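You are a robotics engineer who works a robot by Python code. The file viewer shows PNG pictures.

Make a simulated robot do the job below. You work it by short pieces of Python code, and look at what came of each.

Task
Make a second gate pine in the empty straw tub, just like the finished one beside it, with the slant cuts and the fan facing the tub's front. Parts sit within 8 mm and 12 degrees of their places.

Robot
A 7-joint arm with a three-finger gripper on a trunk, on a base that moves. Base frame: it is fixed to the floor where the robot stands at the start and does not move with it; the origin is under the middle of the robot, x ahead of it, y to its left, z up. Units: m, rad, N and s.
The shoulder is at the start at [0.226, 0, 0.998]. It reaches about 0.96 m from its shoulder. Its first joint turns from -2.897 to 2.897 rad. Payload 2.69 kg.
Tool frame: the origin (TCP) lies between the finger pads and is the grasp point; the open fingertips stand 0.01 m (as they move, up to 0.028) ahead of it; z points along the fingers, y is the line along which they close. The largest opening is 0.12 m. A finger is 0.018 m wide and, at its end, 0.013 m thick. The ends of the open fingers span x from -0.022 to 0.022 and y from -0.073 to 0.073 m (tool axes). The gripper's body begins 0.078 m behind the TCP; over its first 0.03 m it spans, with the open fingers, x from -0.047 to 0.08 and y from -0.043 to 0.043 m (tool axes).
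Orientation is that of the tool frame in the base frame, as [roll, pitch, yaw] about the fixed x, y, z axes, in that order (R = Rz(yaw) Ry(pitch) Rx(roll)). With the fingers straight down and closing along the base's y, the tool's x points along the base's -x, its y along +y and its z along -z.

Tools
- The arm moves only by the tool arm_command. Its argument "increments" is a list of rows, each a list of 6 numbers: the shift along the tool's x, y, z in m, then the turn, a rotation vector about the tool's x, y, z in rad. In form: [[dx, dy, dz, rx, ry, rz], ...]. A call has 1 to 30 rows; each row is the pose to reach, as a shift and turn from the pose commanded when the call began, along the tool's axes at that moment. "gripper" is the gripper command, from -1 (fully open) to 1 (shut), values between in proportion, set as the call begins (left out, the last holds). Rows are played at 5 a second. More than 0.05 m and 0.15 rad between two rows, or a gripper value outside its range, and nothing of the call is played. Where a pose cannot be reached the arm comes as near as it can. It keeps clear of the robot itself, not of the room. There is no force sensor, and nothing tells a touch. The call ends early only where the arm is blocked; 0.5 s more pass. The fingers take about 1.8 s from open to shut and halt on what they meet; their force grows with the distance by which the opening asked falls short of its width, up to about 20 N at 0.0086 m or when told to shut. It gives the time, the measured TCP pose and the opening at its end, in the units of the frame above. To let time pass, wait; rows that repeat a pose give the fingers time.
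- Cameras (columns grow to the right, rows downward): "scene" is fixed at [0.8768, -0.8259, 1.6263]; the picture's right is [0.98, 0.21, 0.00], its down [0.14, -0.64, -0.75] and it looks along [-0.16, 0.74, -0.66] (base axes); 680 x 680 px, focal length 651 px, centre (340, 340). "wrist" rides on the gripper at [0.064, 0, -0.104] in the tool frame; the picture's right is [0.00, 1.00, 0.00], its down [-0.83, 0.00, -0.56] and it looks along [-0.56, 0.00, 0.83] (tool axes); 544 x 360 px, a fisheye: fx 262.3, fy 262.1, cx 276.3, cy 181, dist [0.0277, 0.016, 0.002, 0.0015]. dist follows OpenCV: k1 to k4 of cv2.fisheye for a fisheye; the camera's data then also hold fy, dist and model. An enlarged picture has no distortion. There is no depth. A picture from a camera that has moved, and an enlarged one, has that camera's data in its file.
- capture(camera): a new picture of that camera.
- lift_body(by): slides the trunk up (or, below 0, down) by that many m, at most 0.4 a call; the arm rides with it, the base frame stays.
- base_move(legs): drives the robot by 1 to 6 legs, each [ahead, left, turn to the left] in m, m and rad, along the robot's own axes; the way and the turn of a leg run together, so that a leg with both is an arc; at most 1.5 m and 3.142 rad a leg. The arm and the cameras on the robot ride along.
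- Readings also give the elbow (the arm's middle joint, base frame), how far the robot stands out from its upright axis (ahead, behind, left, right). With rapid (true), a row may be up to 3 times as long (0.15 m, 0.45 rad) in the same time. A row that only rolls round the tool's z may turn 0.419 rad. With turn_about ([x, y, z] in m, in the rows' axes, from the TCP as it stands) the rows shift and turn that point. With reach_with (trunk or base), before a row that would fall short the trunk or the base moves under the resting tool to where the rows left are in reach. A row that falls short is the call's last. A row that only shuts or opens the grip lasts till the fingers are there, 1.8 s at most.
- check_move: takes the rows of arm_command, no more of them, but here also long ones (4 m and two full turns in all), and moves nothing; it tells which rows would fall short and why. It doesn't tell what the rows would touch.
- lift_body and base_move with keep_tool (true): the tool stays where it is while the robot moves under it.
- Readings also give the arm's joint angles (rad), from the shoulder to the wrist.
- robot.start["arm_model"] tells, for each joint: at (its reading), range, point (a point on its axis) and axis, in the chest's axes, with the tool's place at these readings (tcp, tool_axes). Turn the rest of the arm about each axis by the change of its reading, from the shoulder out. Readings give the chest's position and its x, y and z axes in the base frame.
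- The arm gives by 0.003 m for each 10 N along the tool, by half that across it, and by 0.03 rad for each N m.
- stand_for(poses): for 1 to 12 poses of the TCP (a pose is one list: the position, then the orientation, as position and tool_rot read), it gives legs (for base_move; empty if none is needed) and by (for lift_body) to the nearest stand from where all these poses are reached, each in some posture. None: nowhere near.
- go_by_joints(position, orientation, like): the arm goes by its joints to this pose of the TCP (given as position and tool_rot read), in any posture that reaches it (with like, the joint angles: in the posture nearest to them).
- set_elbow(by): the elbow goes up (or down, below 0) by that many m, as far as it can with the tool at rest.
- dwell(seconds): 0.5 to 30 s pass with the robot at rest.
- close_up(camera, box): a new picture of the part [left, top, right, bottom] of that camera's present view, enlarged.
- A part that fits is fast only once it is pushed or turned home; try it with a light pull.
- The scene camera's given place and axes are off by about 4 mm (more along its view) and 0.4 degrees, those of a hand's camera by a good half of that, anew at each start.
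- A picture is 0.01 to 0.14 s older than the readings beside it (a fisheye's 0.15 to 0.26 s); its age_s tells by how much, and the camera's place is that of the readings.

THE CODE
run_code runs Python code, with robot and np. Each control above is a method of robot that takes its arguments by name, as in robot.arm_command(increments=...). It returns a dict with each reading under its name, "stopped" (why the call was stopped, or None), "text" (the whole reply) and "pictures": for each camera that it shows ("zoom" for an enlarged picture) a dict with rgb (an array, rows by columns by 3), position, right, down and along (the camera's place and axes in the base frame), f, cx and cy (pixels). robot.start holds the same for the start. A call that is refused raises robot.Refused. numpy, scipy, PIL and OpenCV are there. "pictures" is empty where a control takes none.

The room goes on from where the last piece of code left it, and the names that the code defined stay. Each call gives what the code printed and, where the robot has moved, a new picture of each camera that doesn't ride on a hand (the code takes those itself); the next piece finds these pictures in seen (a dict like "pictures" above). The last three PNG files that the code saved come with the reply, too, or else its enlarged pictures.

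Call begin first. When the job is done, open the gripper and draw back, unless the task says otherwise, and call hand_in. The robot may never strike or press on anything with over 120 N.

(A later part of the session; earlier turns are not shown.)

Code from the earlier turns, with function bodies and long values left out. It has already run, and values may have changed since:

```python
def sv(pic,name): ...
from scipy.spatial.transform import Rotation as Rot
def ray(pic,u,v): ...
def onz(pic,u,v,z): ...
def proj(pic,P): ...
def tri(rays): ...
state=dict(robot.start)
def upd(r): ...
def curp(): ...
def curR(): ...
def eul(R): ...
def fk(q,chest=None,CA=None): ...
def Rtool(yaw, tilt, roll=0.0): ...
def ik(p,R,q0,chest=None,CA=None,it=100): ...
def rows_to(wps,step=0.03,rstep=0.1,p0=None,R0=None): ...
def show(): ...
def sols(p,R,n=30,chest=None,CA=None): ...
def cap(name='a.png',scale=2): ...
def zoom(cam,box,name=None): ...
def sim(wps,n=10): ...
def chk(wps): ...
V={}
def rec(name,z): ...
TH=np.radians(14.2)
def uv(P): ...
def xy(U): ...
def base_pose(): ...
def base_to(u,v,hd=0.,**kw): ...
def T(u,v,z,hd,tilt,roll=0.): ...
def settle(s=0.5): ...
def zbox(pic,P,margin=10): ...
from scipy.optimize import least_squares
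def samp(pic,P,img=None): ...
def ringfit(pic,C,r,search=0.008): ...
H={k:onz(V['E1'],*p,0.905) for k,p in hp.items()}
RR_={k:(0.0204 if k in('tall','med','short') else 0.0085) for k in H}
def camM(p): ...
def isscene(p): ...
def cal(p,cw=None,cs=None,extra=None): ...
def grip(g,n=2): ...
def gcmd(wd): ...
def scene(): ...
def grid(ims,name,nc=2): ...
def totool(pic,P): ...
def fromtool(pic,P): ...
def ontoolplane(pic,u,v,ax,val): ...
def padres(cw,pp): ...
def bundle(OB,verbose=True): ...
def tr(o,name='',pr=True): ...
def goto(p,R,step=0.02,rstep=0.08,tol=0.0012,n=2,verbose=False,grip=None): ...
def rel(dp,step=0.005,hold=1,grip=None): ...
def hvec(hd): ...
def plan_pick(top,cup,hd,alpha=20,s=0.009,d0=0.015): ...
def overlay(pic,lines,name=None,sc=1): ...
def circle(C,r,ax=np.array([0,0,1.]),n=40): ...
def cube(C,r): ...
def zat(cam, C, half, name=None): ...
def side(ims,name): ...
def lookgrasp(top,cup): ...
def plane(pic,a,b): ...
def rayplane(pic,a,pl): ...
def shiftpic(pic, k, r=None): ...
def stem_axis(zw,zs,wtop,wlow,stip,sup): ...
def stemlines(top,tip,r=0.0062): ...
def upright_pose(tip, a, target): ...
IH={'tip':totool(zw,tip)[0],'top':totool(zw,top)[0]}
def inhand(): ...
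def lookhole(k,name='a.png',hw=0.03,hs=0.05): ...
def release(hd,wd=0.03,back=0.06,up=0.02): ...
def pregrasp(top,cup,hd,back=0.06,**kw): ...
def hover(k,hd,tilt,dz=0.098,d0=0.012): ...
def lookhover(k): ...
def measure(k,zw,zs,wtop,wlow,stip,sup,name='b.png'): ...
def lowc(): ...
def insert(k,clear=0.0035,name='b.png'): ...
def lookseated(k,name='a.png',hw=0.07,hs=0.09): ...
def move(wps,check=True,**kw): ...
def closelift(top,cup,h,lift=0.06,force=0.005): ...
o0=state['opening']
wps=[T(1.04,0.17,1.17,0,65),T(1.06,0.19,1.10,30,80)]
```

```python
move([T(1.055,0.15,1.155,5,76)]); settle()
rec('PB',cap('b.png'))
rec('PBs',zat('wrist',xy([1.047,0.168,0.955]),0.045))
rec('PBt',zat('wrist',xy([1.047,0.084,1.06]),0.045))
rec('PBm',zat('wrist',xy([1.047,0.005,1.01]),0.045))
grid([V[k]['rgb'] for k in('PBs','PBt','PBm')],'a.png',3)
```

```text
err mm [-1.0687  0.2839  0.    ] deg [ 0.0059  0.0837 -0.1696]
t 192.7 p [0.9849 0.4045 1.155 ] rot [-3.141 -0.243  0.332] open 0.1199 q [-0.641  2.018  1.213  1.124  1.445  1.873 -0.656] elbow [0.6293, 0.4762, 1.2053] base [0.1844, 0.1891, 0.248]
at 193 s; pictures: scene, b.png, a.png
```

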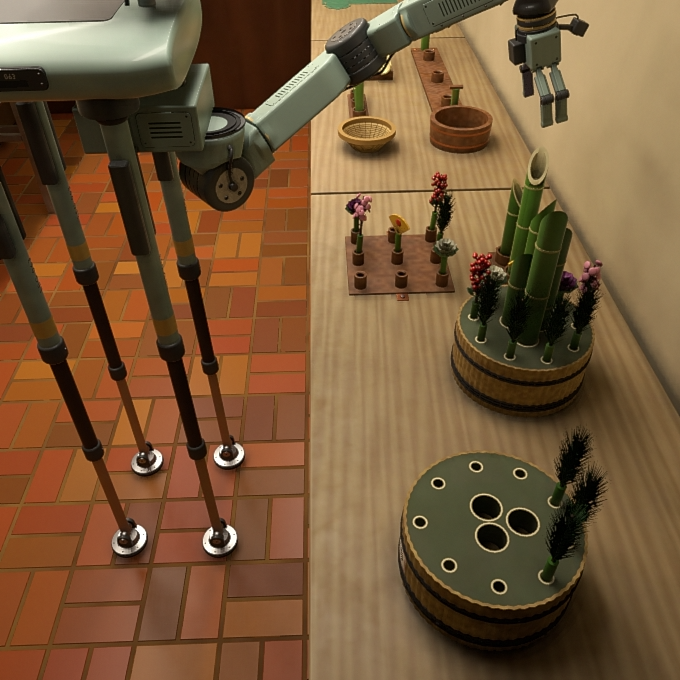

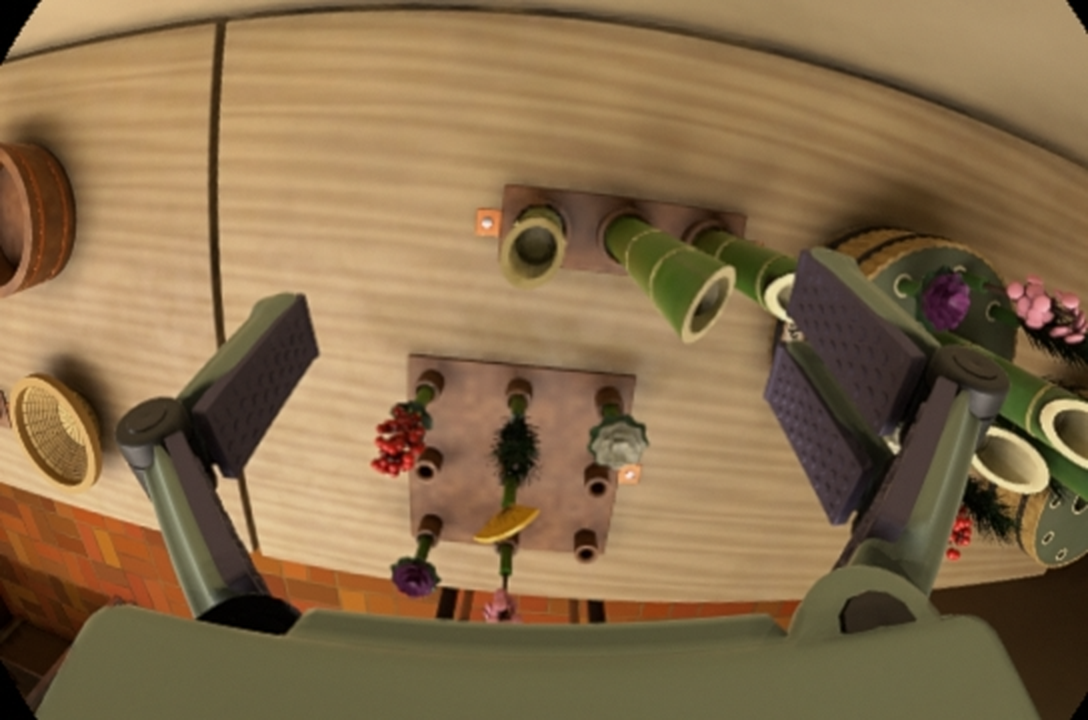

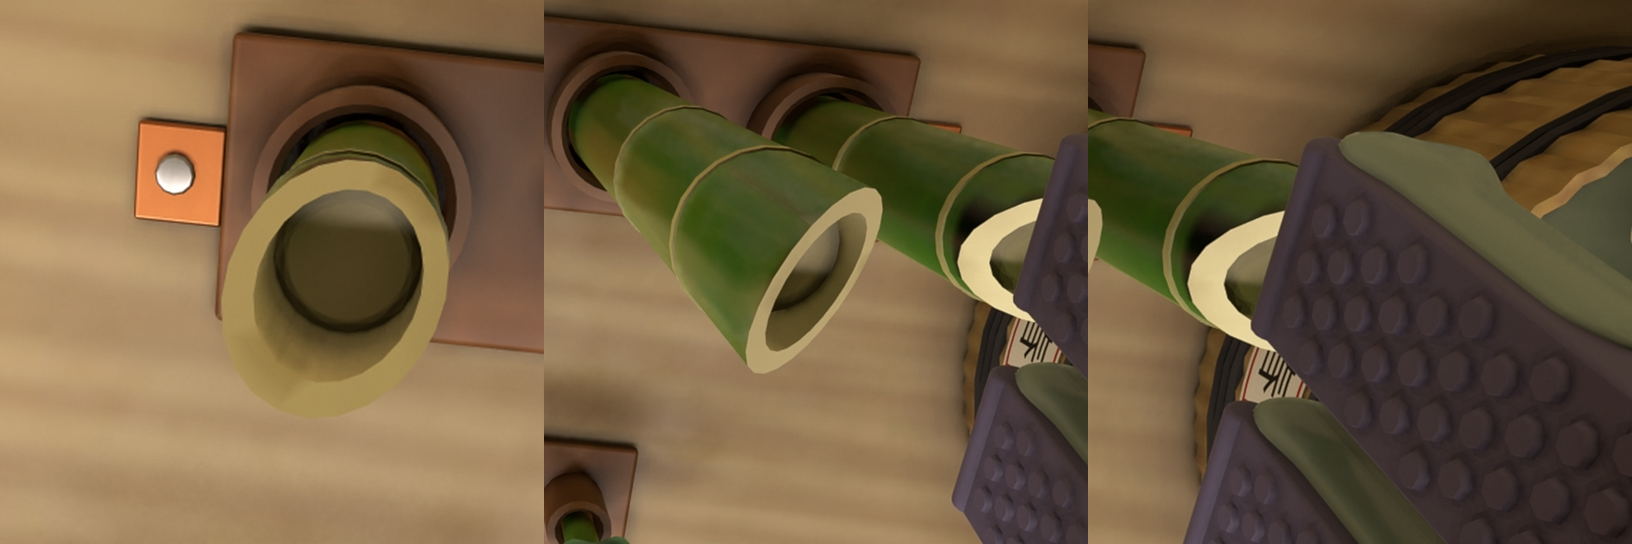

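```python
def cutpts(x,r=0.0178,hh=0.03,n=180,inner=False):
    # x: u,v,zmid,facing(deg, table frame)[,lean u,lean v]
    t=np.linspace(0,2*np.pi,n); f=np.radians(x[3]); rr=r
    Q=Rot.from_rotvec([-(x[5] if len(x)>4 else 0),(x[4] if len(x)>4 else 0),0]).as_matrix()
    P=np.stack([rr*np.cos(t+f),rr*np.sin(t+f),-hh*np.cos(t)],1)@Q.T+np.array(x[:3])
    c,s=np.cos(TH),np.sin(TH); return P@np.array([[c,s,0],[-s,c,0],[0,0,1]])
def dist_poly(px,pts):
    a=px[:-1];b=px[1:];d=b-a;out=[]
    for p in pts:
        t=np.clip(((p-a)*d).sum(1)/np.maximum((d*d).sum(1),1e-12),0,1); e=p-(a+t[:,None]*d); i=np.argmin((e*e).sum(1))
        out.append(np.linalg.norm(e[i])*np.sign(d[i,0]*e[i,1]-d[i,1]*e[i,0]))
    return np.array(out)
def fitcut(ob,x0,free=False,r=0.0178,hh=0.03):
    pics=[cal(V[n]) if isinstance(n,str) else cal(n) for n,_ in ob]
    def res(y):
        out=[]; sh=y[6:].reshape(-1,3)
        for c,(n,pts),s in zip(pics,ob,sh):
            P=cutpts(y[:4],y[4],y[5])+s
            k=np.linalg.norm(P.mean(0)-c['position'])/c['f']
            out.append(dist_poly(proj(c,P),np.array(pts,float))*k/0.0003)
        out.append(sh.ravel()/0.001); out.append([(y[4]-r)/(0.001 if free else 0.0001),(y[5]-hh)/(0.002 if free else 0.0002)])
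        return np.concatenate(out)
    y0=np.r_[x0,r,hh,np.zeros(3*len(ob))]
    s=least_squares(res,y0,x_scale=np.r_[[0.001]*3,1,[0.001]*(2+3*len(ob))],loss='soft_l1')
    sd=np.sqrt(np.diag(np.linalg.inv(s.jac.T@s.jac)))
    print('fit',s.x[:6],'sd',sd[:6],'cost',round(s.cost,1)); return s.x
POL={}
POL['short']=fitcut([('PAs',[(199,245),(225,197),(275,178),(330,173),(385,184),(428,207),(443,243),(430,283),(385,314),(330,324),(270,319),(222,290)]),
 ('PBs',[(222,315),(232,262),(262,206),(300,174),(350,160),(400,171),(435,205),(448,265),(438,325),(405,380),(360,409),(315,417),(270,405),(235,365)]),
 ('P4',[(70,268),(100,283),(125,311),(137,337)]),('P5',[(131,262),(153,275),(171,300),(179,321)]),('P3',[(126,283),(170,284),(208,293)])],[1.047,0.168,0.965,-45],True)
POL['tall']=fitcut([('PAt',[(160,190),(170,152),(195,130),(225,126),(270,145),(320,195),(355,250),(369,305),(360,352),(335,373),(290,374),(240,350),(195,300),(166,240)]),
 ('PBt',[(203,357),(215,373),(245,360),(290,315),(325,255),(338,205),(322,187),(290,202),(245,250),(213,310)]),
 ('SF',[(370,39),(383,55),(383,90),(370,119),(350,129),(336,112),(336,78),(351,48)]),('P4',[(228,60),(293,187)]),('P3',[(209,37),(307,131)])],[1.047,0.084,1.065,-113],True)
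POL['med']=fitcut([('PAm',[(122,320),(130,262),(165,200),(215,152),(270,123),(310,118),(350,126),(382,155),(393,190),(385,245),(350,305),(295,365),(240,395),(195,400),(150,385),(128,355)]),
 ('P3',[(405,51),(425,70),(430,110),(420,150),(395,169),(377,152),(370,115),(380,70)]),('P4',[(433,155),(449,175),(445,215),(420,265),(385,288),(369,262),(378,215),(403,172)])],[1.047,0.008,1.015,129],True)
def polelines(y,L):
    C=xy(y[:3]); out=[(cutpts(y[:4],y[4],y[5]),(255,0,0))]
    out.append((circle(C+[0,0,0.83-C[2]],y[4]),(0,255,255))); return out
LL=sum([polelines(POL[k],0) for k in POL],[])
grid([overlay(V[k],LL) for k in('PAs','PAt','PAm','PBs','P3','P5')],'a.png',3)
```

```text
fit [  1.0492   0.1578   0.965  -40.7326   0.018    0.0303] sd [0.0008 0.0006 0.0011 1.113  0.0001 0.0006] cost 14.0
fit [   1.0483    0.0828    1.0658 -109.0448    0.018     0.0297] sd [0.0008 0.0006 0.0008 0.645  0.0001 0.0002] cost 13.9
fit [  1.0476   0.0088   1.016  126.8234   0.0178   0.0295] sd [0.0012 0.0009 0.0013 1.1663 0.0001 0.0003] cost 19.0
at 193 s; pictures: a.png
```

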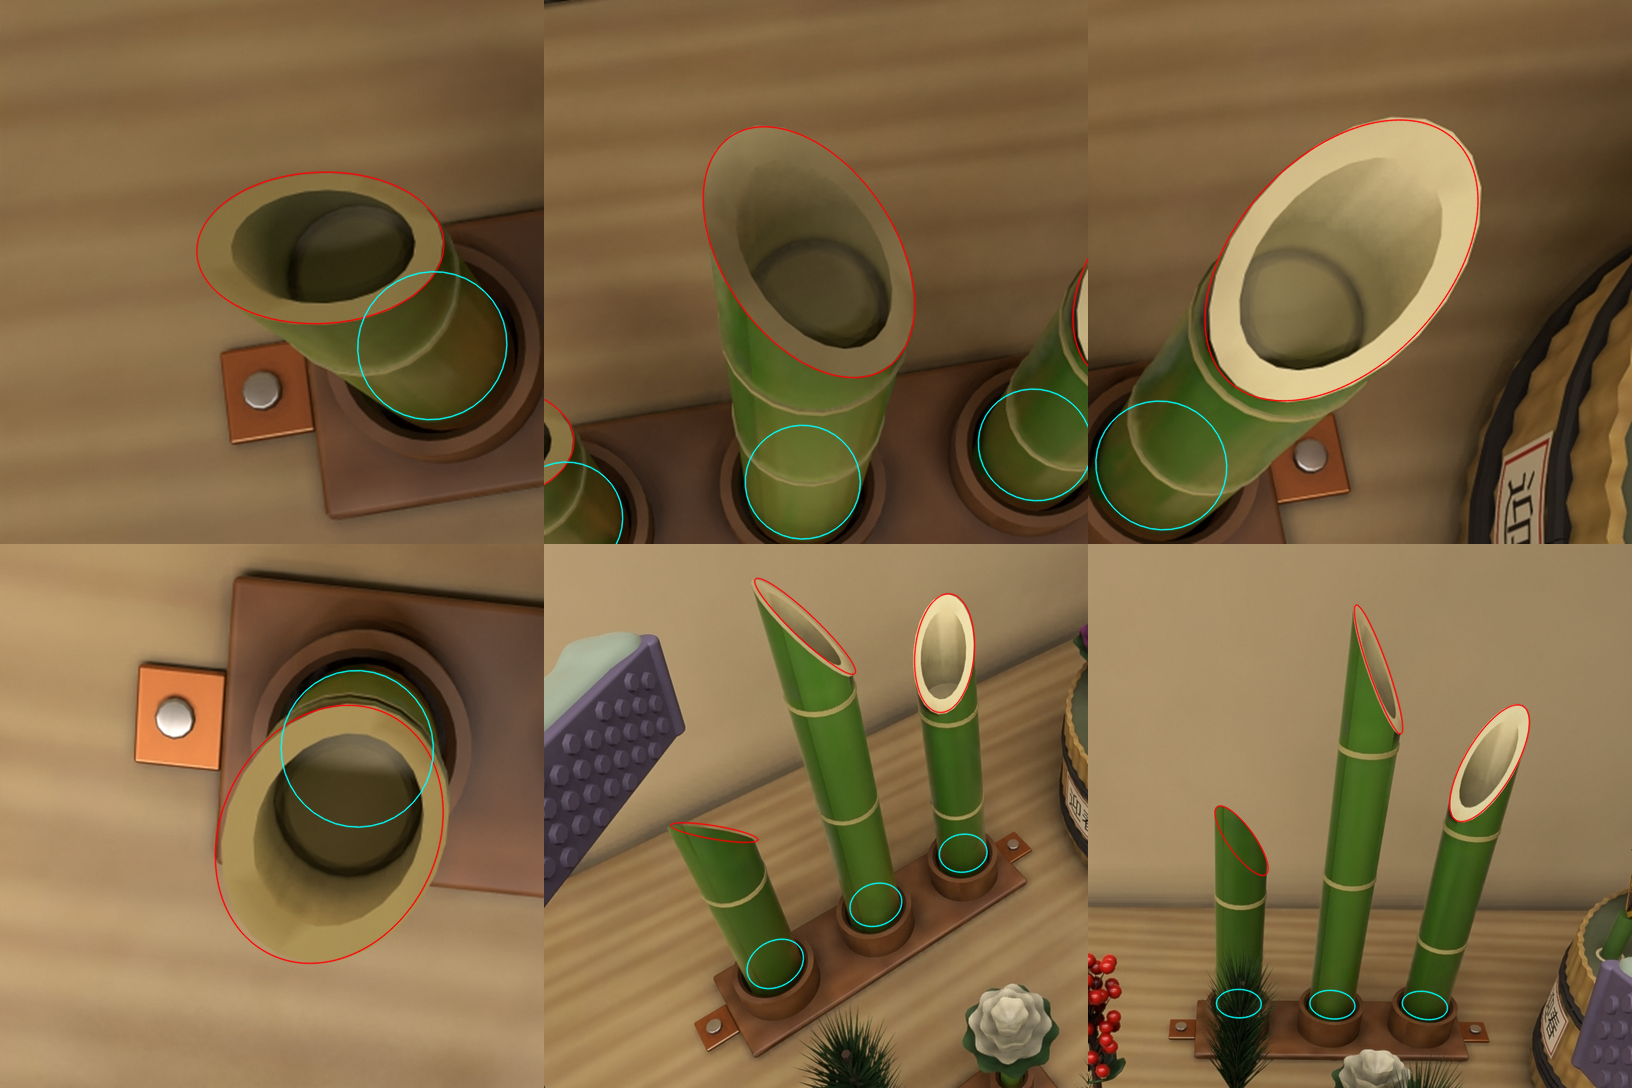

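```python
ys=POL['short']
wps=[T(ys[0],ys[1]+0.015,1.11,0,90),T(ys[0],ys[1]+0.004,1.04,0,90)]
sim(wps);chk(wps)
grip(gcmd(0.056))
move([T(ys[0],ys[1]+0.03,1.14,0,80)]+wps,step=0.02)
goto(*T(ys[0],ys[1],1.035,0,90),verbose=True); settle()
zw=zat('wrist',xy([ys[0],ys[1],0.98]),0.075); zs=zat('scene',xy([ys[0],ys[1]-0.03,1.06]),0.13)
side([overlay(zw,LL),overlay(zs,LL)],'a.png')
```

```text
[-0.5644  1.9743  1.3118  0.9348  1.3753  2.0071 -0.4654] 0.0001 [0.6516 0.4609 1.1869]
[-0.6309  1.8681  1.331   1.1348  1.3899  1.9067 -0.5689] 0.0001 [0.646  0.4878 1.1507]
every row is in reach
err mm [ 0.8106 -0.8194  0.6   ] deg [ 0.1309 -0.144   0.1814]
t 196.6 p [0.9783 0.4134 1.0406] rot [-3.14  -0.003  0.251] open 0.056 q [-0.628  1.861  1.314  1.138  1.405  1.915 -0.579] elbow [0.6478, 0.4889, 1.1464] base [0.1844, 0.1891, 0.248]
goto err mm [0.2 0.6 0.8] deg [ 0.09 -0.21  0.18]
at 199 s; pictures: scene, a.png
```

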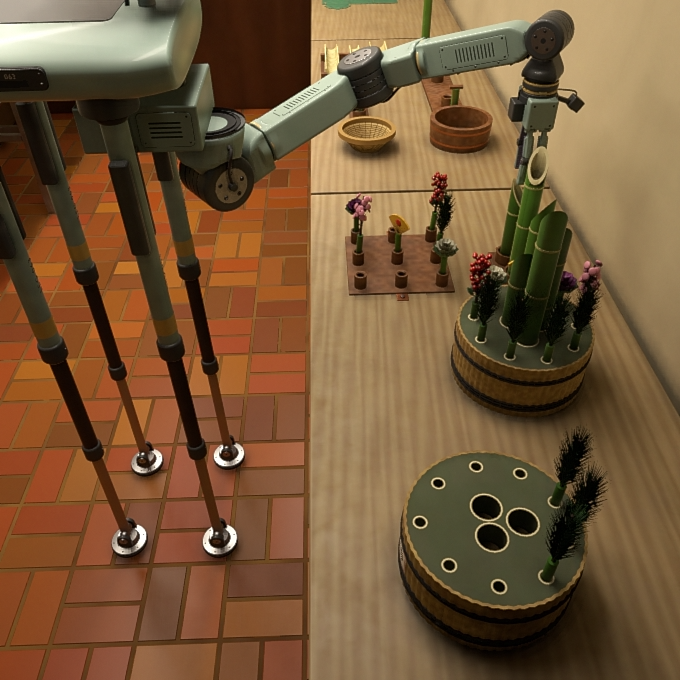

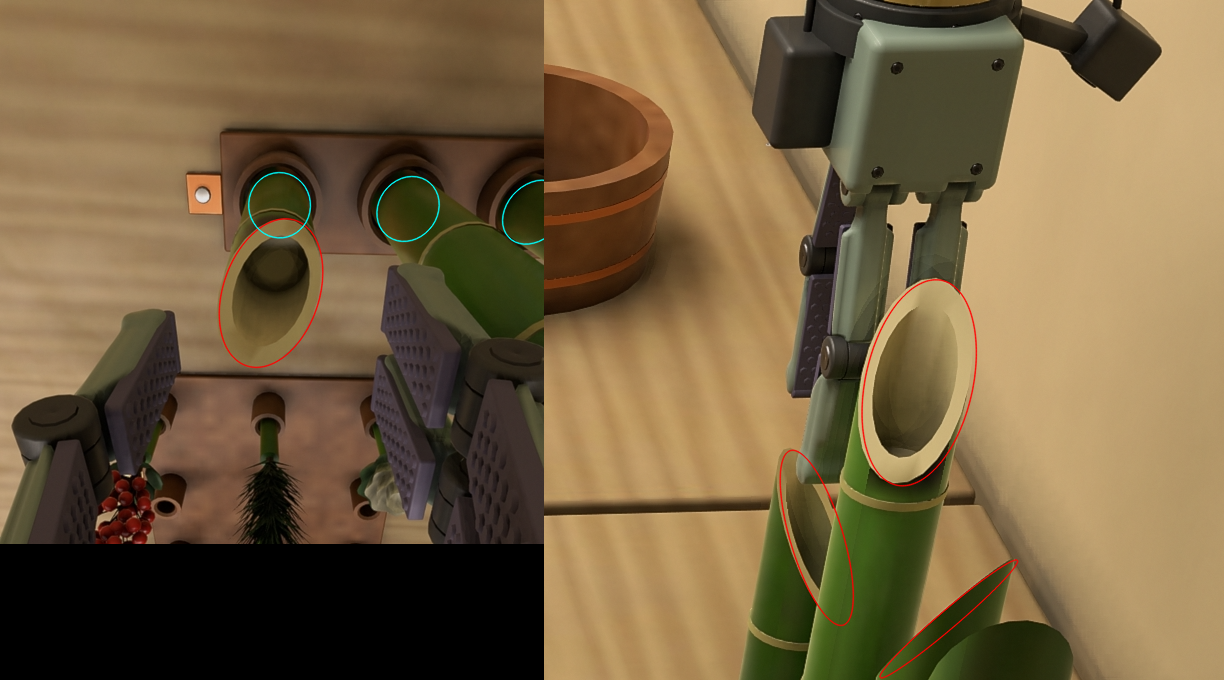

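```python
goto(*T(ys[0]-0.0005,ys[1]+0.001,0.985,0,90),step=0.01,n=0)
goto(*T(ys[0]-0.0005,ys[1]+0.0005,0.939,0,90),step=0.008,verbose=True,n=1); settle(); show()
zw=zat('wrist',xy([ys[0],ys[1],0.92]),0.08); zs=zat('scene',xy([ys[0],ys[1]-0.03,1.02]),0.13)
side([overlay(zw,LL),overlay(zs,LL)],'a.png')
```

```text
goto err mm [-0.7 -0.1  0.4] deg [ 0.09  0.02 -0.16]
t 202.5 p [0.9772 0.4106 0.9395] rot [-3.14   0.     0.245] open 0.056 q [-0.696  1.744  1.424  1.318  1.438  1.756 -0.642] elbow [0.6344, 0.5166, 1.1035] base [0.1844, 0.1891, 0.248]
at 203 s; pictures: scene, a.png
```

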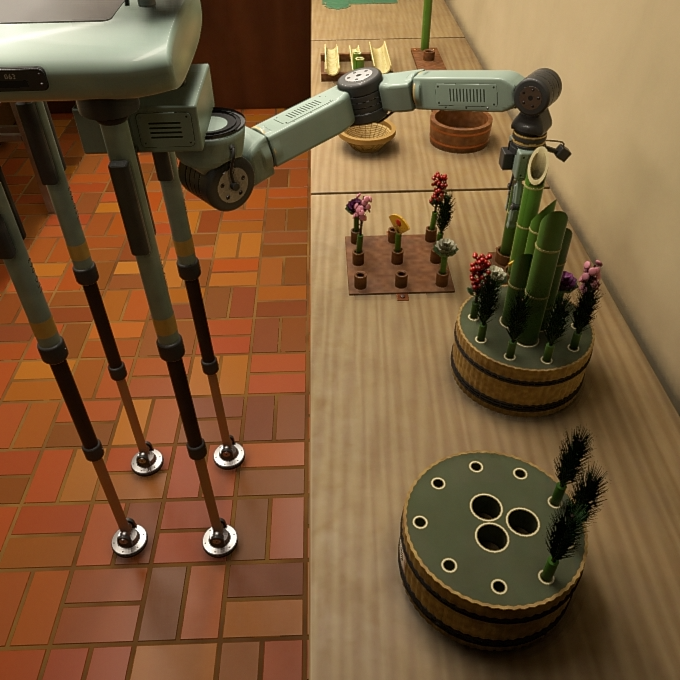

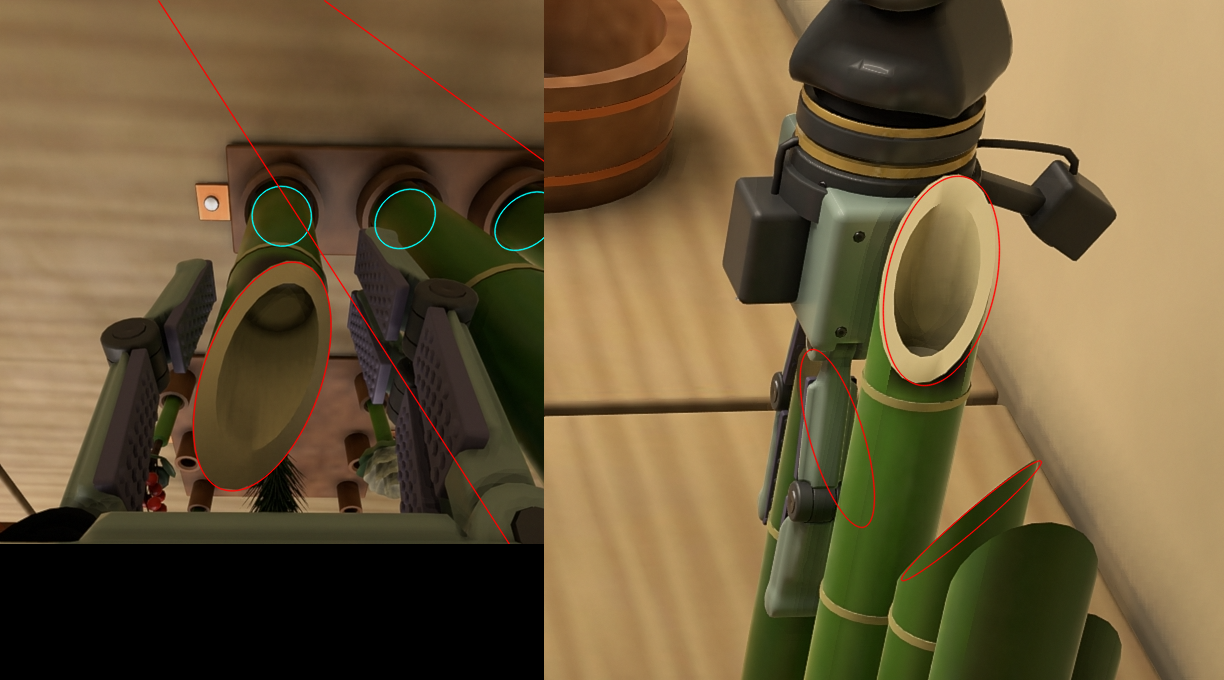

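```python
grip(gcmd(0.041)); grip(gcmd(0.026),n=4); settle(); print(state['opening'])
z1=zat('wrist',xy([ys[0],ys[1],0.93]),0.06)
g_p,g_R=curp(),curR()
rel([0,0,0.035],step=0.006); settle(); print(state['opening'])
rel(xy([0,0.012,0.03]),step=0.01); settle(); print(state['opening'])
z2=zat('wrist',curp()+[0,0,-0.01],0.06); zs=zat('scene',curp(),0.16)
side([overlay(z1,LL[:2]),z2['rgb'],overlay(zs,LL[2:])],'a.png')
```

```text
0.0353
0.0353
0.0353
at 209 s; pictures: scene, a.png
```

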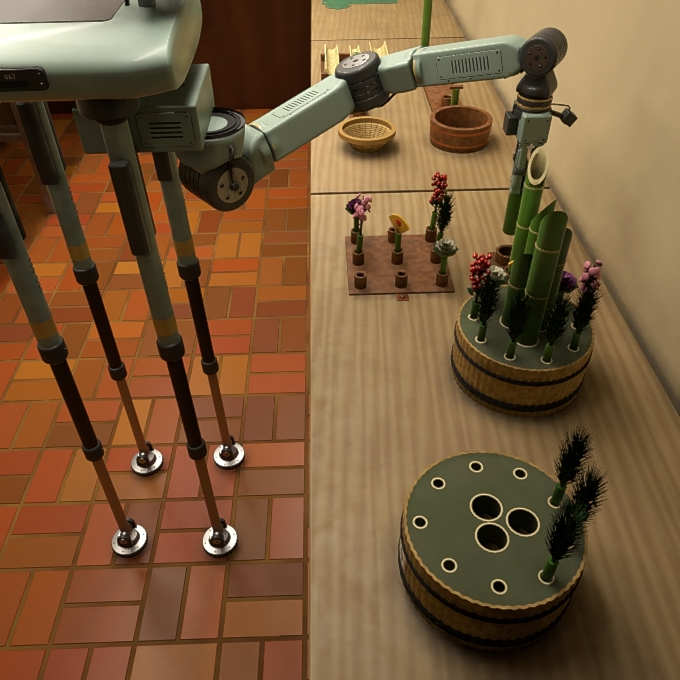

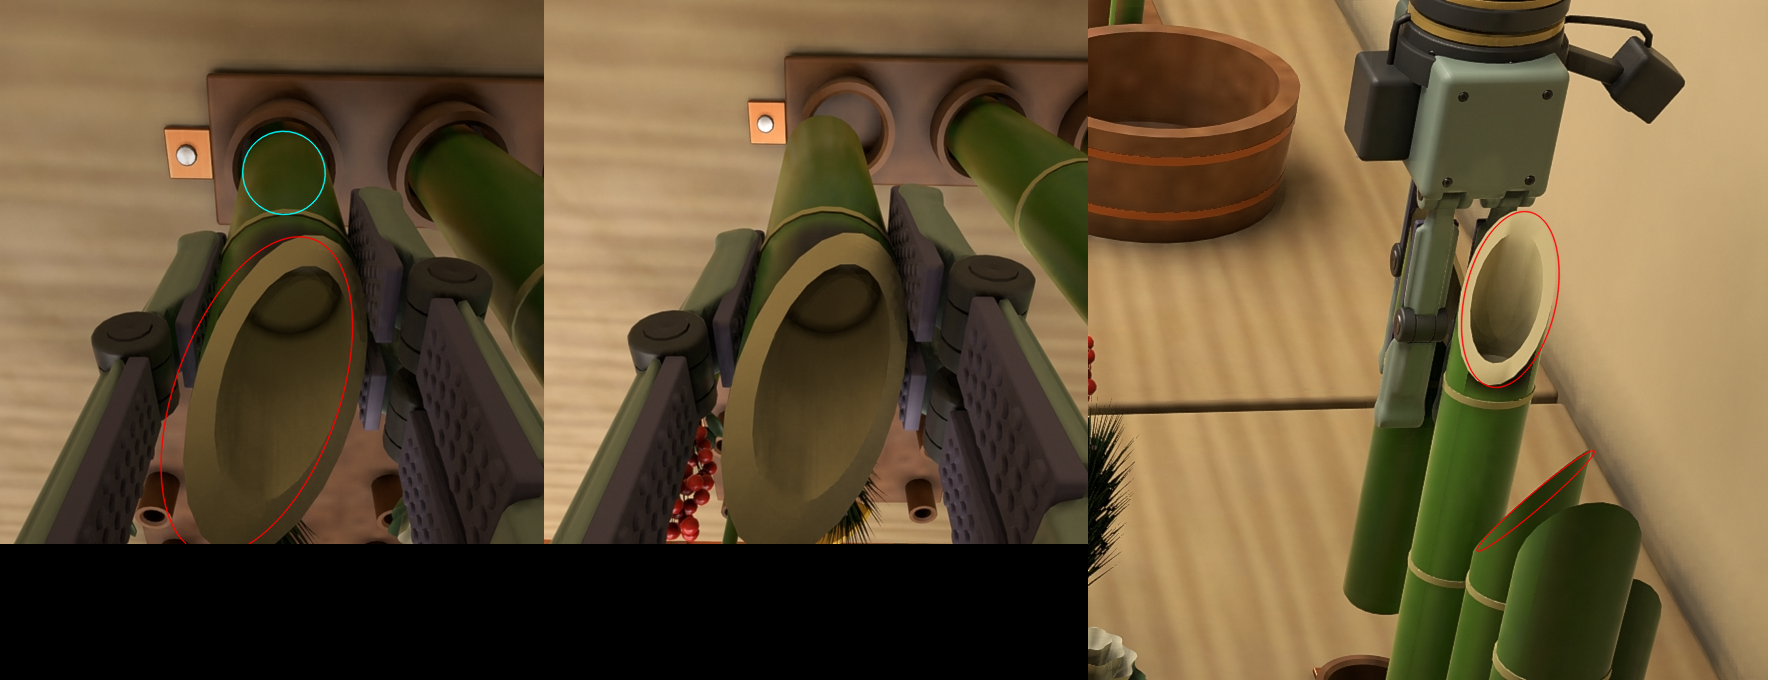

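```python
wps=[T(1.04,0.24,1.07,0,90),T(0.98,0.36,1.11,-50,90),T(0.96,0.36,1.12,-141,90)]
sim(wps);chk(wps)
```

```text
[-0.7383  1.9196  1.3278  1.068   1.3649  1.9421 -0.4098] 0.0 [0.6153 0.5073 1.168 ]
[-0.9913  1.9664  1.2655  1.0961  1.3301  2.0071  0.6543] 0.0001 [0.5402 0.5457 1.1855]
[-1.0519  1.9909  1.2535  1.1645  1.2773  2.0071  2.2163] 0.0001 [0.5206 0.5498 1.1939]
every row is in reach
at 209 s; pictures: scene
```

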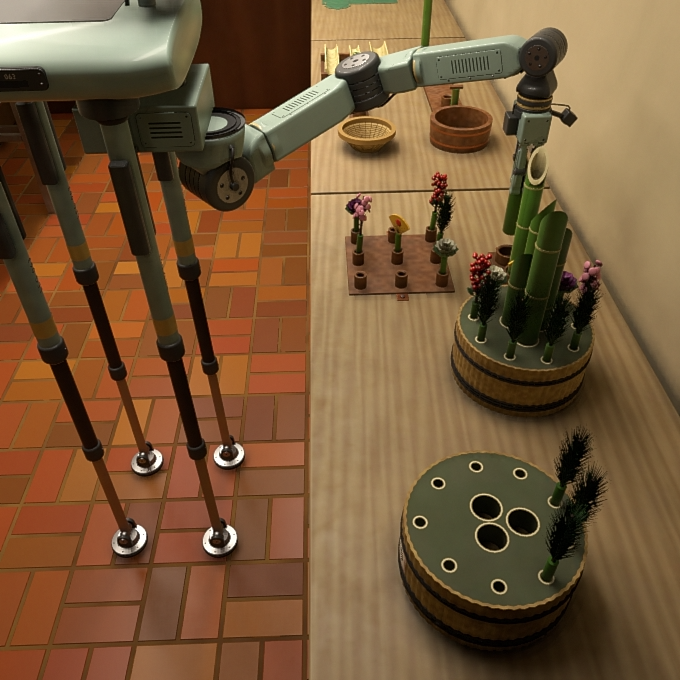

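```python
wps=[T(1.04,0.24,1.06,0,90),T(0.99,0.36,1.085,-40,90),T(0.97,0.36,1.09,-141,90)]
move(wps,step=0.02,rstep=0.12)
base_to(-0.11,0.14); print(uv(curp()))
base_to(-0.11,-0.5); print(uv(curp()))
wps=[T(0.66,-0.42,1.085,-141,90),T(0.63,-0.56,1.085,-141,90)]
sim(wps); move(wps,step=0.02); settle(); print(state['opening'])
zw=cap('b.png'); zs=zat('scene',curp()+[0,0,-0.03],0.16,'a.png')
```

```text
err mm [ 0.8487  0.1515 -0.2   ] deg [-0.2494  0.1449 -0.2247]
t 214.8 p [0.8529 0.5871 1.0898] rot [-3.141 -0.005 -2.217] open 0.0353 q [-1.045  1.936  1.264  1.196  1.314  1.979  2.204] elbow [0.5248, 0.5576, 1.1773] base [0.1844, 0.1891, 0.248]
base uv [-0.1023  0.1391  0.    ] -0.07204556711077899 stopped None
[0.6446 0.358  1.0917]
base uv [-0.1107 -0.4922  0.    ] -0.15402913150748643 stopped None
[ 0.6363 -0.274   1.0905]
[-0.8421  1.9558  1.2831  1.2913  1.2574  1.9353  1.8945] 0.0 [ 0.4167 -0.1729  1.1819]
[-0.6693  1.9933  1.2838  1.4269  1.1722  1.8908  1.5737] 0.0 [ 0.458  -0.213   1.1941]
err mm [ 1.5773 -0.8543  2.4   ] deg [ 0.0943 -0.2563 -0.1104]
t 226.9 p [ 0.7497 -0.3892  1.0874] rot [-3.139  0.004 -2.215] open 0.0353 q [-0.663  1.991  1.279  1.417  1.178  1.895  1.58 ] elbow [0.4584, -0.2166, 1.1975] base [0.0123, -0.5062, 0.243]
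0.0353
at 227 s; pictures: scene, b.png, a.png
```

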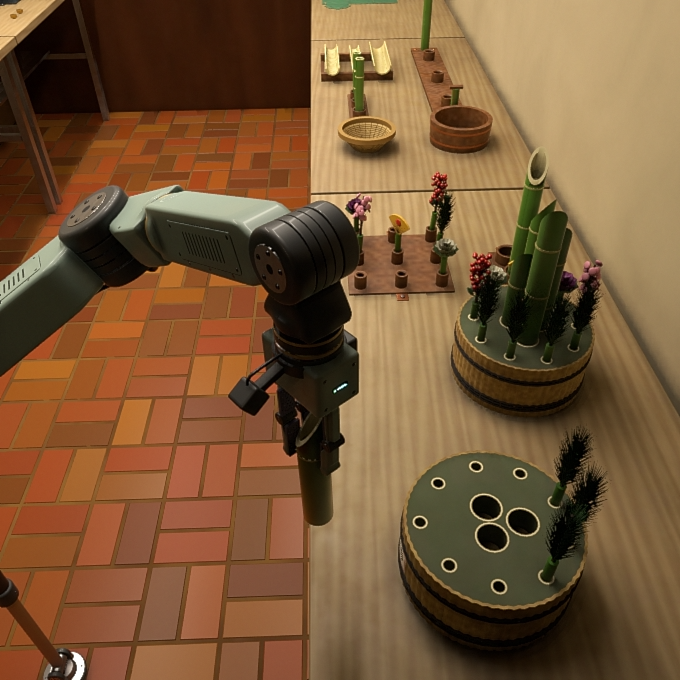

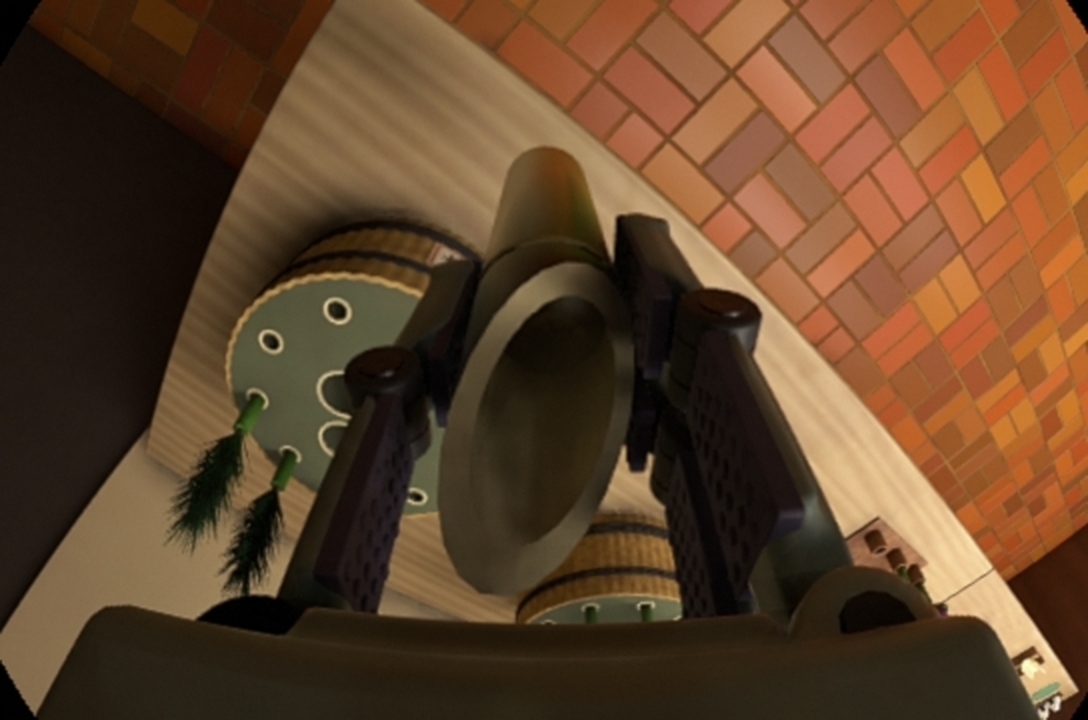

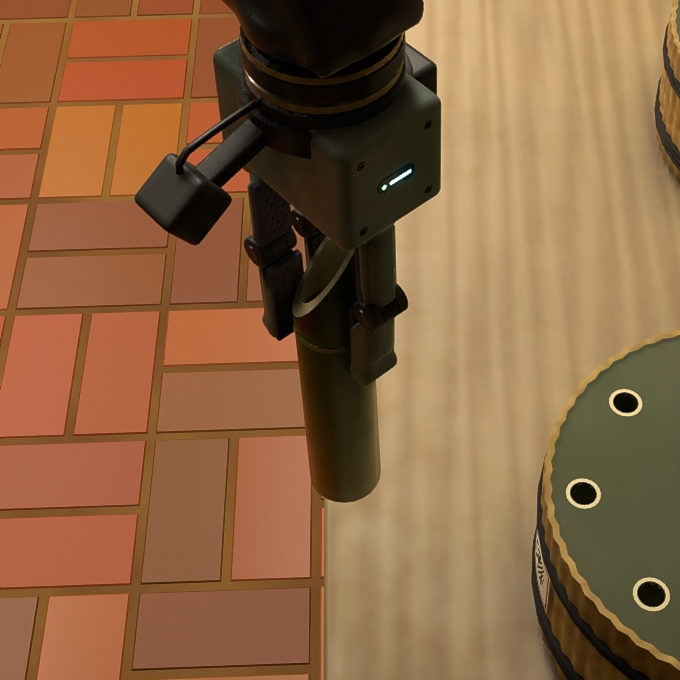

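```python
base_to(0.07,-0.495); print(uv(curp()))
hs=uv(H['short'])
goto(*T(hs[0]-0.002,hs[1],1.075,-141,90),verbose=True,n=1); settle(); show()
zw=zat('wrist',curp()+[0,0,-0.012],0.07); zs=zat('scene',curp()+[0,0,-0.08],0.10)
zb=zat('wrist',curp()+[0,0,-0.14],0.05)
side([zw['rgb'],zb['rgb'],zs['rgb']],'a.png')
```

```text
base uv [ 0.0702 -0.4959  0.    ] -0.26102572696265436 stopped None
[ 0.8116 -0.5659  1.086 ]
goto err mm [-1.6 -1.   1. ] deg [ 0.13 -0.21 -0.11]
t 232.2 p [ 0.9533 -0.3562  1.0759] rot [-3.14   0.004 -2.215] open 0.0353 q [-0.583  1.977  1.33   1.321  1.218  1.885  1.614] elbow [0.6571, -0.193, 1.1873] base [0.1917, -0.4636, 0.241]
at 232 s; pictures: scene, a.png
```

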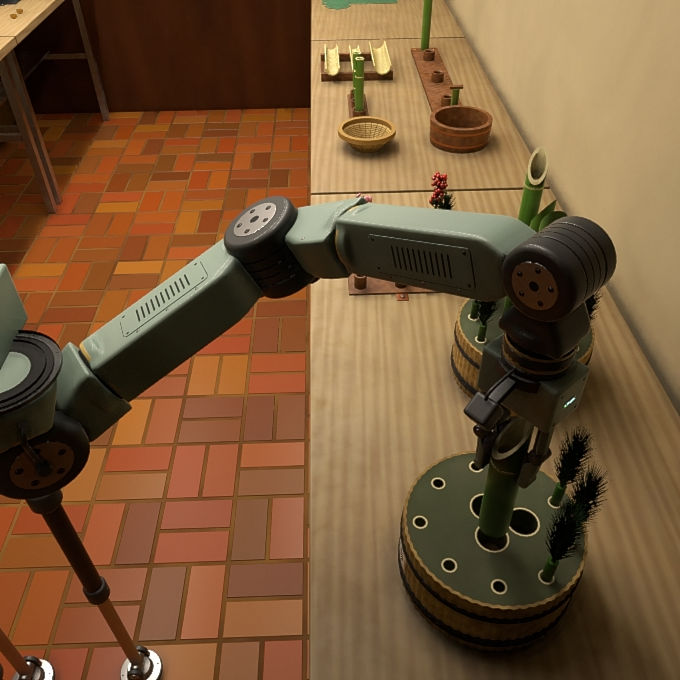

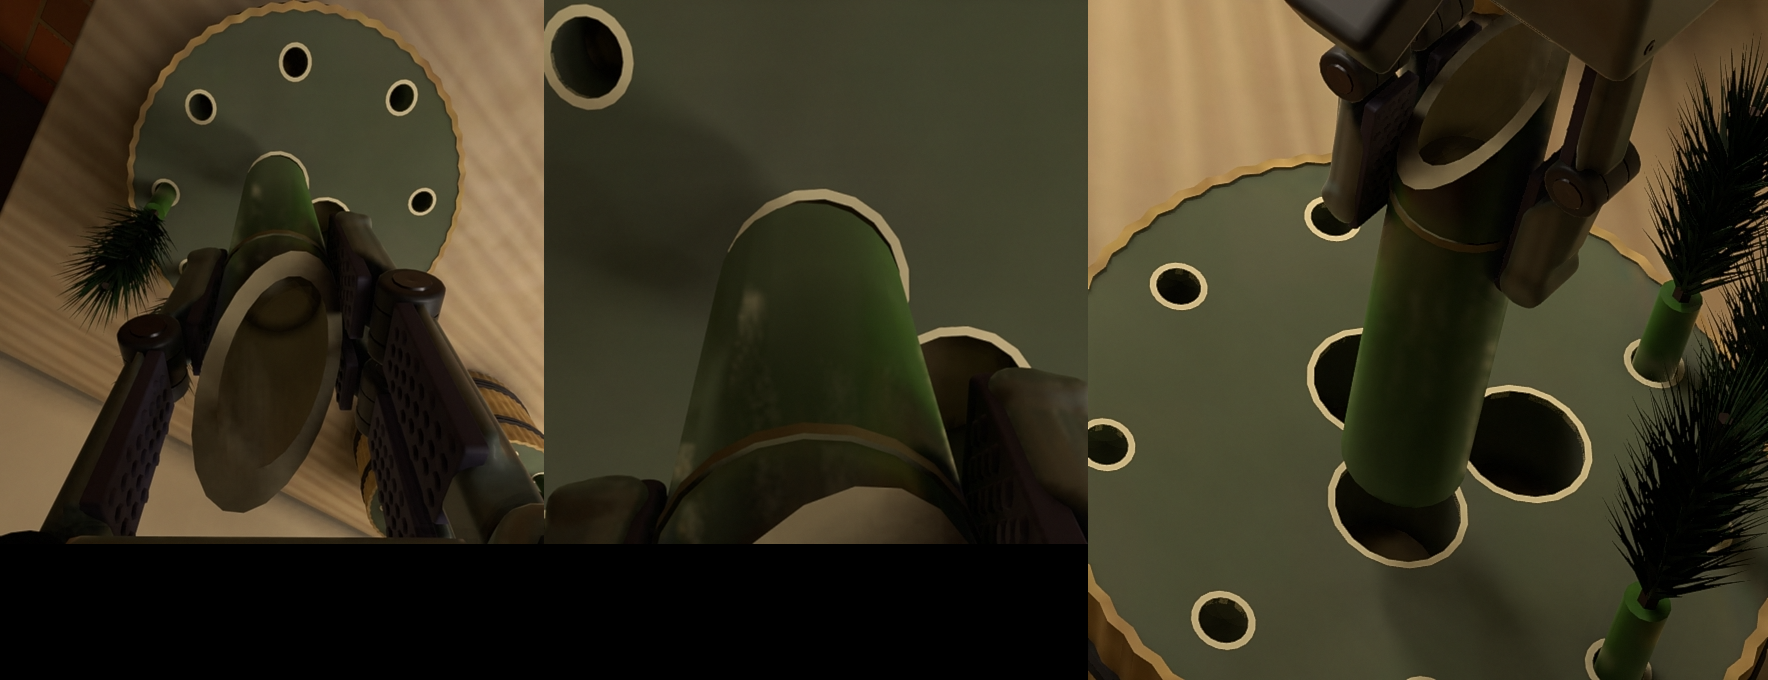

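```python
def refine(pic,keys,verbose=True):
    c=cal(pic); o=[]
    for k in keys:
        px=proj(c,H[k])[0]; Hh,Wd=c['rgb'].shape[:2]
        if not(15<px[0]<Wd-15 and 15<px[1]<Hh-15): continue
        cc,rr,sd=ringfit(c,H[k],RR_[k],search=0.005)
        if sd<0.00015 and abs(rr-RR_[k])<0.0005: o.append((H[k],proj(c,cc)[0],k))
    M=camM(c); piv=pic['tcp']
    def mk(d,c=c):
        q=dict(c); Q=Rot.from_rotvec(d[3:]).as_matrix(); q['position']=piv+Q@(c['position']-piv)+d[:3]; q['right'],q['down'],q['along']=(Q@camM(c)).T; return q
    if not o: print('no rings'); return (lambda p:cal(p)),np.zeros(6)
    s=least_squares(lambda d:np.concatenate([(proj(mk(d),P)[0]-px)*np.linalg.norm(P-c['position'])/c['f']/0.00015 for P,px,k in o]+[d/np.r_[[0.001]*3,[0.002]*3]]),np.zeros(6),x_scale=0.001)
    if verbose: print('rings',[a[2] for a in o],'delta',s.x*1000,'cost',round(s.cost,1))
    return (lambda p:mk(s.x,cal(p))),s.x
def poleframe(y):
    c,s=np.cos(TH),np.sin(TH); B=np.array([[c,-s,0],[s,c,0],[0,0,1]])
    return xy(y[:3]),B@Rot.from_rotvec([-y[5],y[4],0]).as_matrix()@Rot.from_rotvec([0,0,np.radians(y[3])]).as_matrix()
tt=np.linspace(0,2*np.pi,120)
def polecurves(C,Q,Lc,r=0.018,hh=0.03):
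    cut=np.stack([r*np.cos(tt),r*np.sin(tt),-hh*np.cos(tt)],1)@Q.T+C
    bot=np.stack([r*np.cos(tt),r*np.sin(tt),0*tt-Lc],1)@Q.T+C
    return cut,bot
def polesil(C,Q,Lc,cam,r=0.018):
    a=Q[:,2]; d=np.array(cam['position'])-C; d=d-a*(d@a); D=np.linalg.norm(d); d/=D; e=np.cross(a,d); k=r/D
    return [np.array([C+r*(k*d+sg*np.sqrt(1-k*k)*e)-t*a for t in np.linspace(0.03,Lc,10)]) for sg in(1,-1)]
def fitpole(ob,y0,Lc,sdL=0.004):
    def res(y):
        C,Q=poleframe(y); cut,bot=polecurves(C,Q,y[6]); out=[]
        for c,d in ob:
            for kind,P in(('cut',cut),('bot',bot)):
                if kind in d:
                    k=np.linalg.norm(P.mean(0)-c['position'])/c['f']
                    out.append(dist_poly(proj(c,P),np.array(d[kind],float))*k/0.0004)
            for p in d.get('side',[]):
                o,dd=ray(c,*p); n=np.cross(dd,Q[:,2]); out.append([(abs((C-o)@n)/np.linalg.norm(n)-0.018)/0.0004])
        out.append([(y[6]-Lc)/sdL,y[4]/0.05,y[5]/0.05])
        return np.concatenate(out)
    s=least_squares(res,np.r_[y0,0,0,Lc],x_scale=np.r_[[0.001]*3,1,0.01,0.01,0.001],loss='soft_l1')
    sd=np.sqrt(np.diag(np.linalg.inv(s.jac.T@s.jac))); y=s.x
    print('centre',y[:3],'facing',round(y[3]%360,1),'lean deg',np.degrees(y[4:6]),'Lc',round(y[6],4),'sd',sd,'cost',round(s.cost,1),len(s.fun))
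    return y
def polelines2(C,Q,Lc,cam):
    cut,bot=polecurves(C,Q,Lc); return [(cut,(255,0,0)),(bot,(0,255,255))]+[(s,(255,255,0)) for s in polesil(C,Q,Lc,cam)]
def bright(im,g=0.65): return (255*(np.asarray(im)/255.)**g).astype(np.uint8)
def showpole(cams,C,Q,Lc,name='a.png',k=None):
    ims=[]
    for c in cams:
        c=dict(cal(c)); c['rgb']=bright(c['rgb'])
        ims.append(overlay(c,polelines2(C,Q,Lc,c)+([(circle(H[k],0.0204),(255,0,255))] if k else [])))
    side(ims,name)
f,d=refine(zw,['fan','cabR','cabL','sideR','sideL'])
ob=[(f(zw),{'cut':[(297,251),(320,259),(337,290),(341,335),(333,395),(305,460),(270,500),(240,512),(212,500),(196,460),(193,410),(205,350),(235,290),(268,260)]}),
(f(zb),{'bot':[(191,243),(216,216),(246,203),(276,200),(306,207),(336,230),(352,260)],'side':[(178,270),(136,430),(366,310),(401,430)]}),
(cal(zs),{'side':[(297,235),(257,420),(415,310),(380,465)],'bot':[(255,450),(269,482),(297,501),(332,507),(362,497),(377,478)],'cut':[(310,165),(320,186),(342,188),(392,160),(442,115),(324,120),(357,62)]})]
y=fitpole(ob,[hs[0],hs[1],1.10,178],0.155)
C,Q=poleframe(y); print('bottom-hole',uv(C-y[6]*Q[:,2]-H['short'])*1000)
showpole([o[0] for o in ob],C,Q,y[6],k='short')
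```

```text
rings ['fan', 'cabR', 'cabL', 'sideR'] delta [ 0.02   -1.9855  0.845  -1.0787  0.1188  2.1231] cost 3.3
centre [ 0.8343 -0.5803  1.1027] facing 178.7 lean deg [-0.7001  1.0968] Lc 0.1561 sd [0.0003 0.0003 0.0004 0.831  0.0027 0.0026 0.0007] cost 18.9 45
bottom-hole [-4.359  -4.5573 35.2168]
at 232 s; pictures: a.png
```

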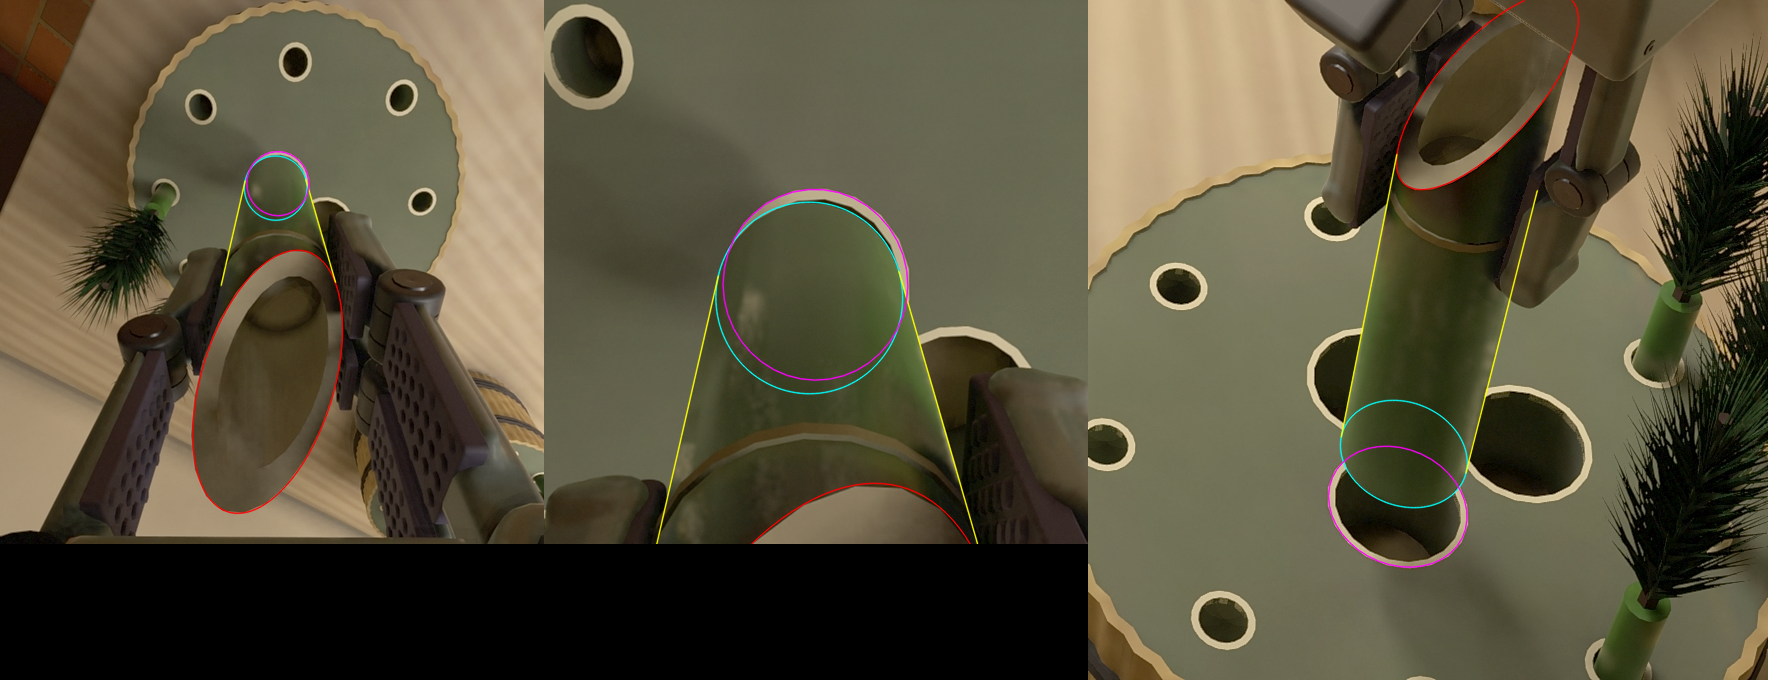

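```python
FRONT=177.6
def truepose(pic,d): return pic['tcp']+d[:3],Rot.from_rotvec(d[3:]).as_matrix()@pic['Rt']
def set_inhand(pic,d,C,Q,Lc):
    p,R=truepose(pic,d); IH['C']=R.T@(C-p); IH['Q']=R.T@Q; IH['Lc']=Lc; print('in hand',IH['C'])
def polenow(keys,half=0.12):
    z=zat('wrist',xy([0.855,-0.558,0.911]),half)
    f,d=refine(z,keys); p,R=truepose(z,d); return p+R@IH['C'],R@IH['Q'],f,z
def polereport(k,C,Q):
    b=C-IH['Lc']*Q[:,2]; fx=uv(Q[:,0])
    print('bottom-hole mm',np.round(uv(b-H[k])*1000,1),'lean',np.round(np.degrees(uv(Q[:,2])[:2]),2),'facing',round(np.degrees(np.arctan2(fx[1],fx[0]))%360,1))
def poleto(k,C,Q,hgt,off=(0,0),step=0.008):
    Qt=Rot.from_rotvec([0,0,TH+np.radians(FRONT)]).as_matrix(); Ct=H[k]+xy([off[0],off[1],hgt+IH['Lc']])
    D=Qt@Q.T
    move([(Ct+D@(curp()-C),D@curR())],step=step,rstep=0.04,hold=2,verbose=False); settle()
def polelook(k,keys,name='a.png'):
    C,Q,f,z=polenow(keys); polereport(k,C,Q)
    zb=zat('wrist',H[k],0.04); zs=zat('scene',H[k]+[0,0,0.01],0.05)
    showpole([f(zb),zs],C,Q,IH['Lc'],name,k); return C,Q
set_inhand(zw,d,C,Q,y[6])
poleto('short',C,Q,0.010)
KS=['fan','cabR','cabL','sideR','sideL']
C,Q=polelook('short',KS)
```

```text
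in hand [ 0.001   0.0019 -0.026 ]
rings ['fan', 'cabR', 'cabL', 'sideR'] delta [ 0.6223 -2.8262  1.479  -1.4201 -0.0126  0.5762] cost 5.7
bottom-hole mm [ 0.6 -2.7 10.2] lean [-0.05  0.23] facing 177.7
at 234 s; pictures: scene, a.png
```

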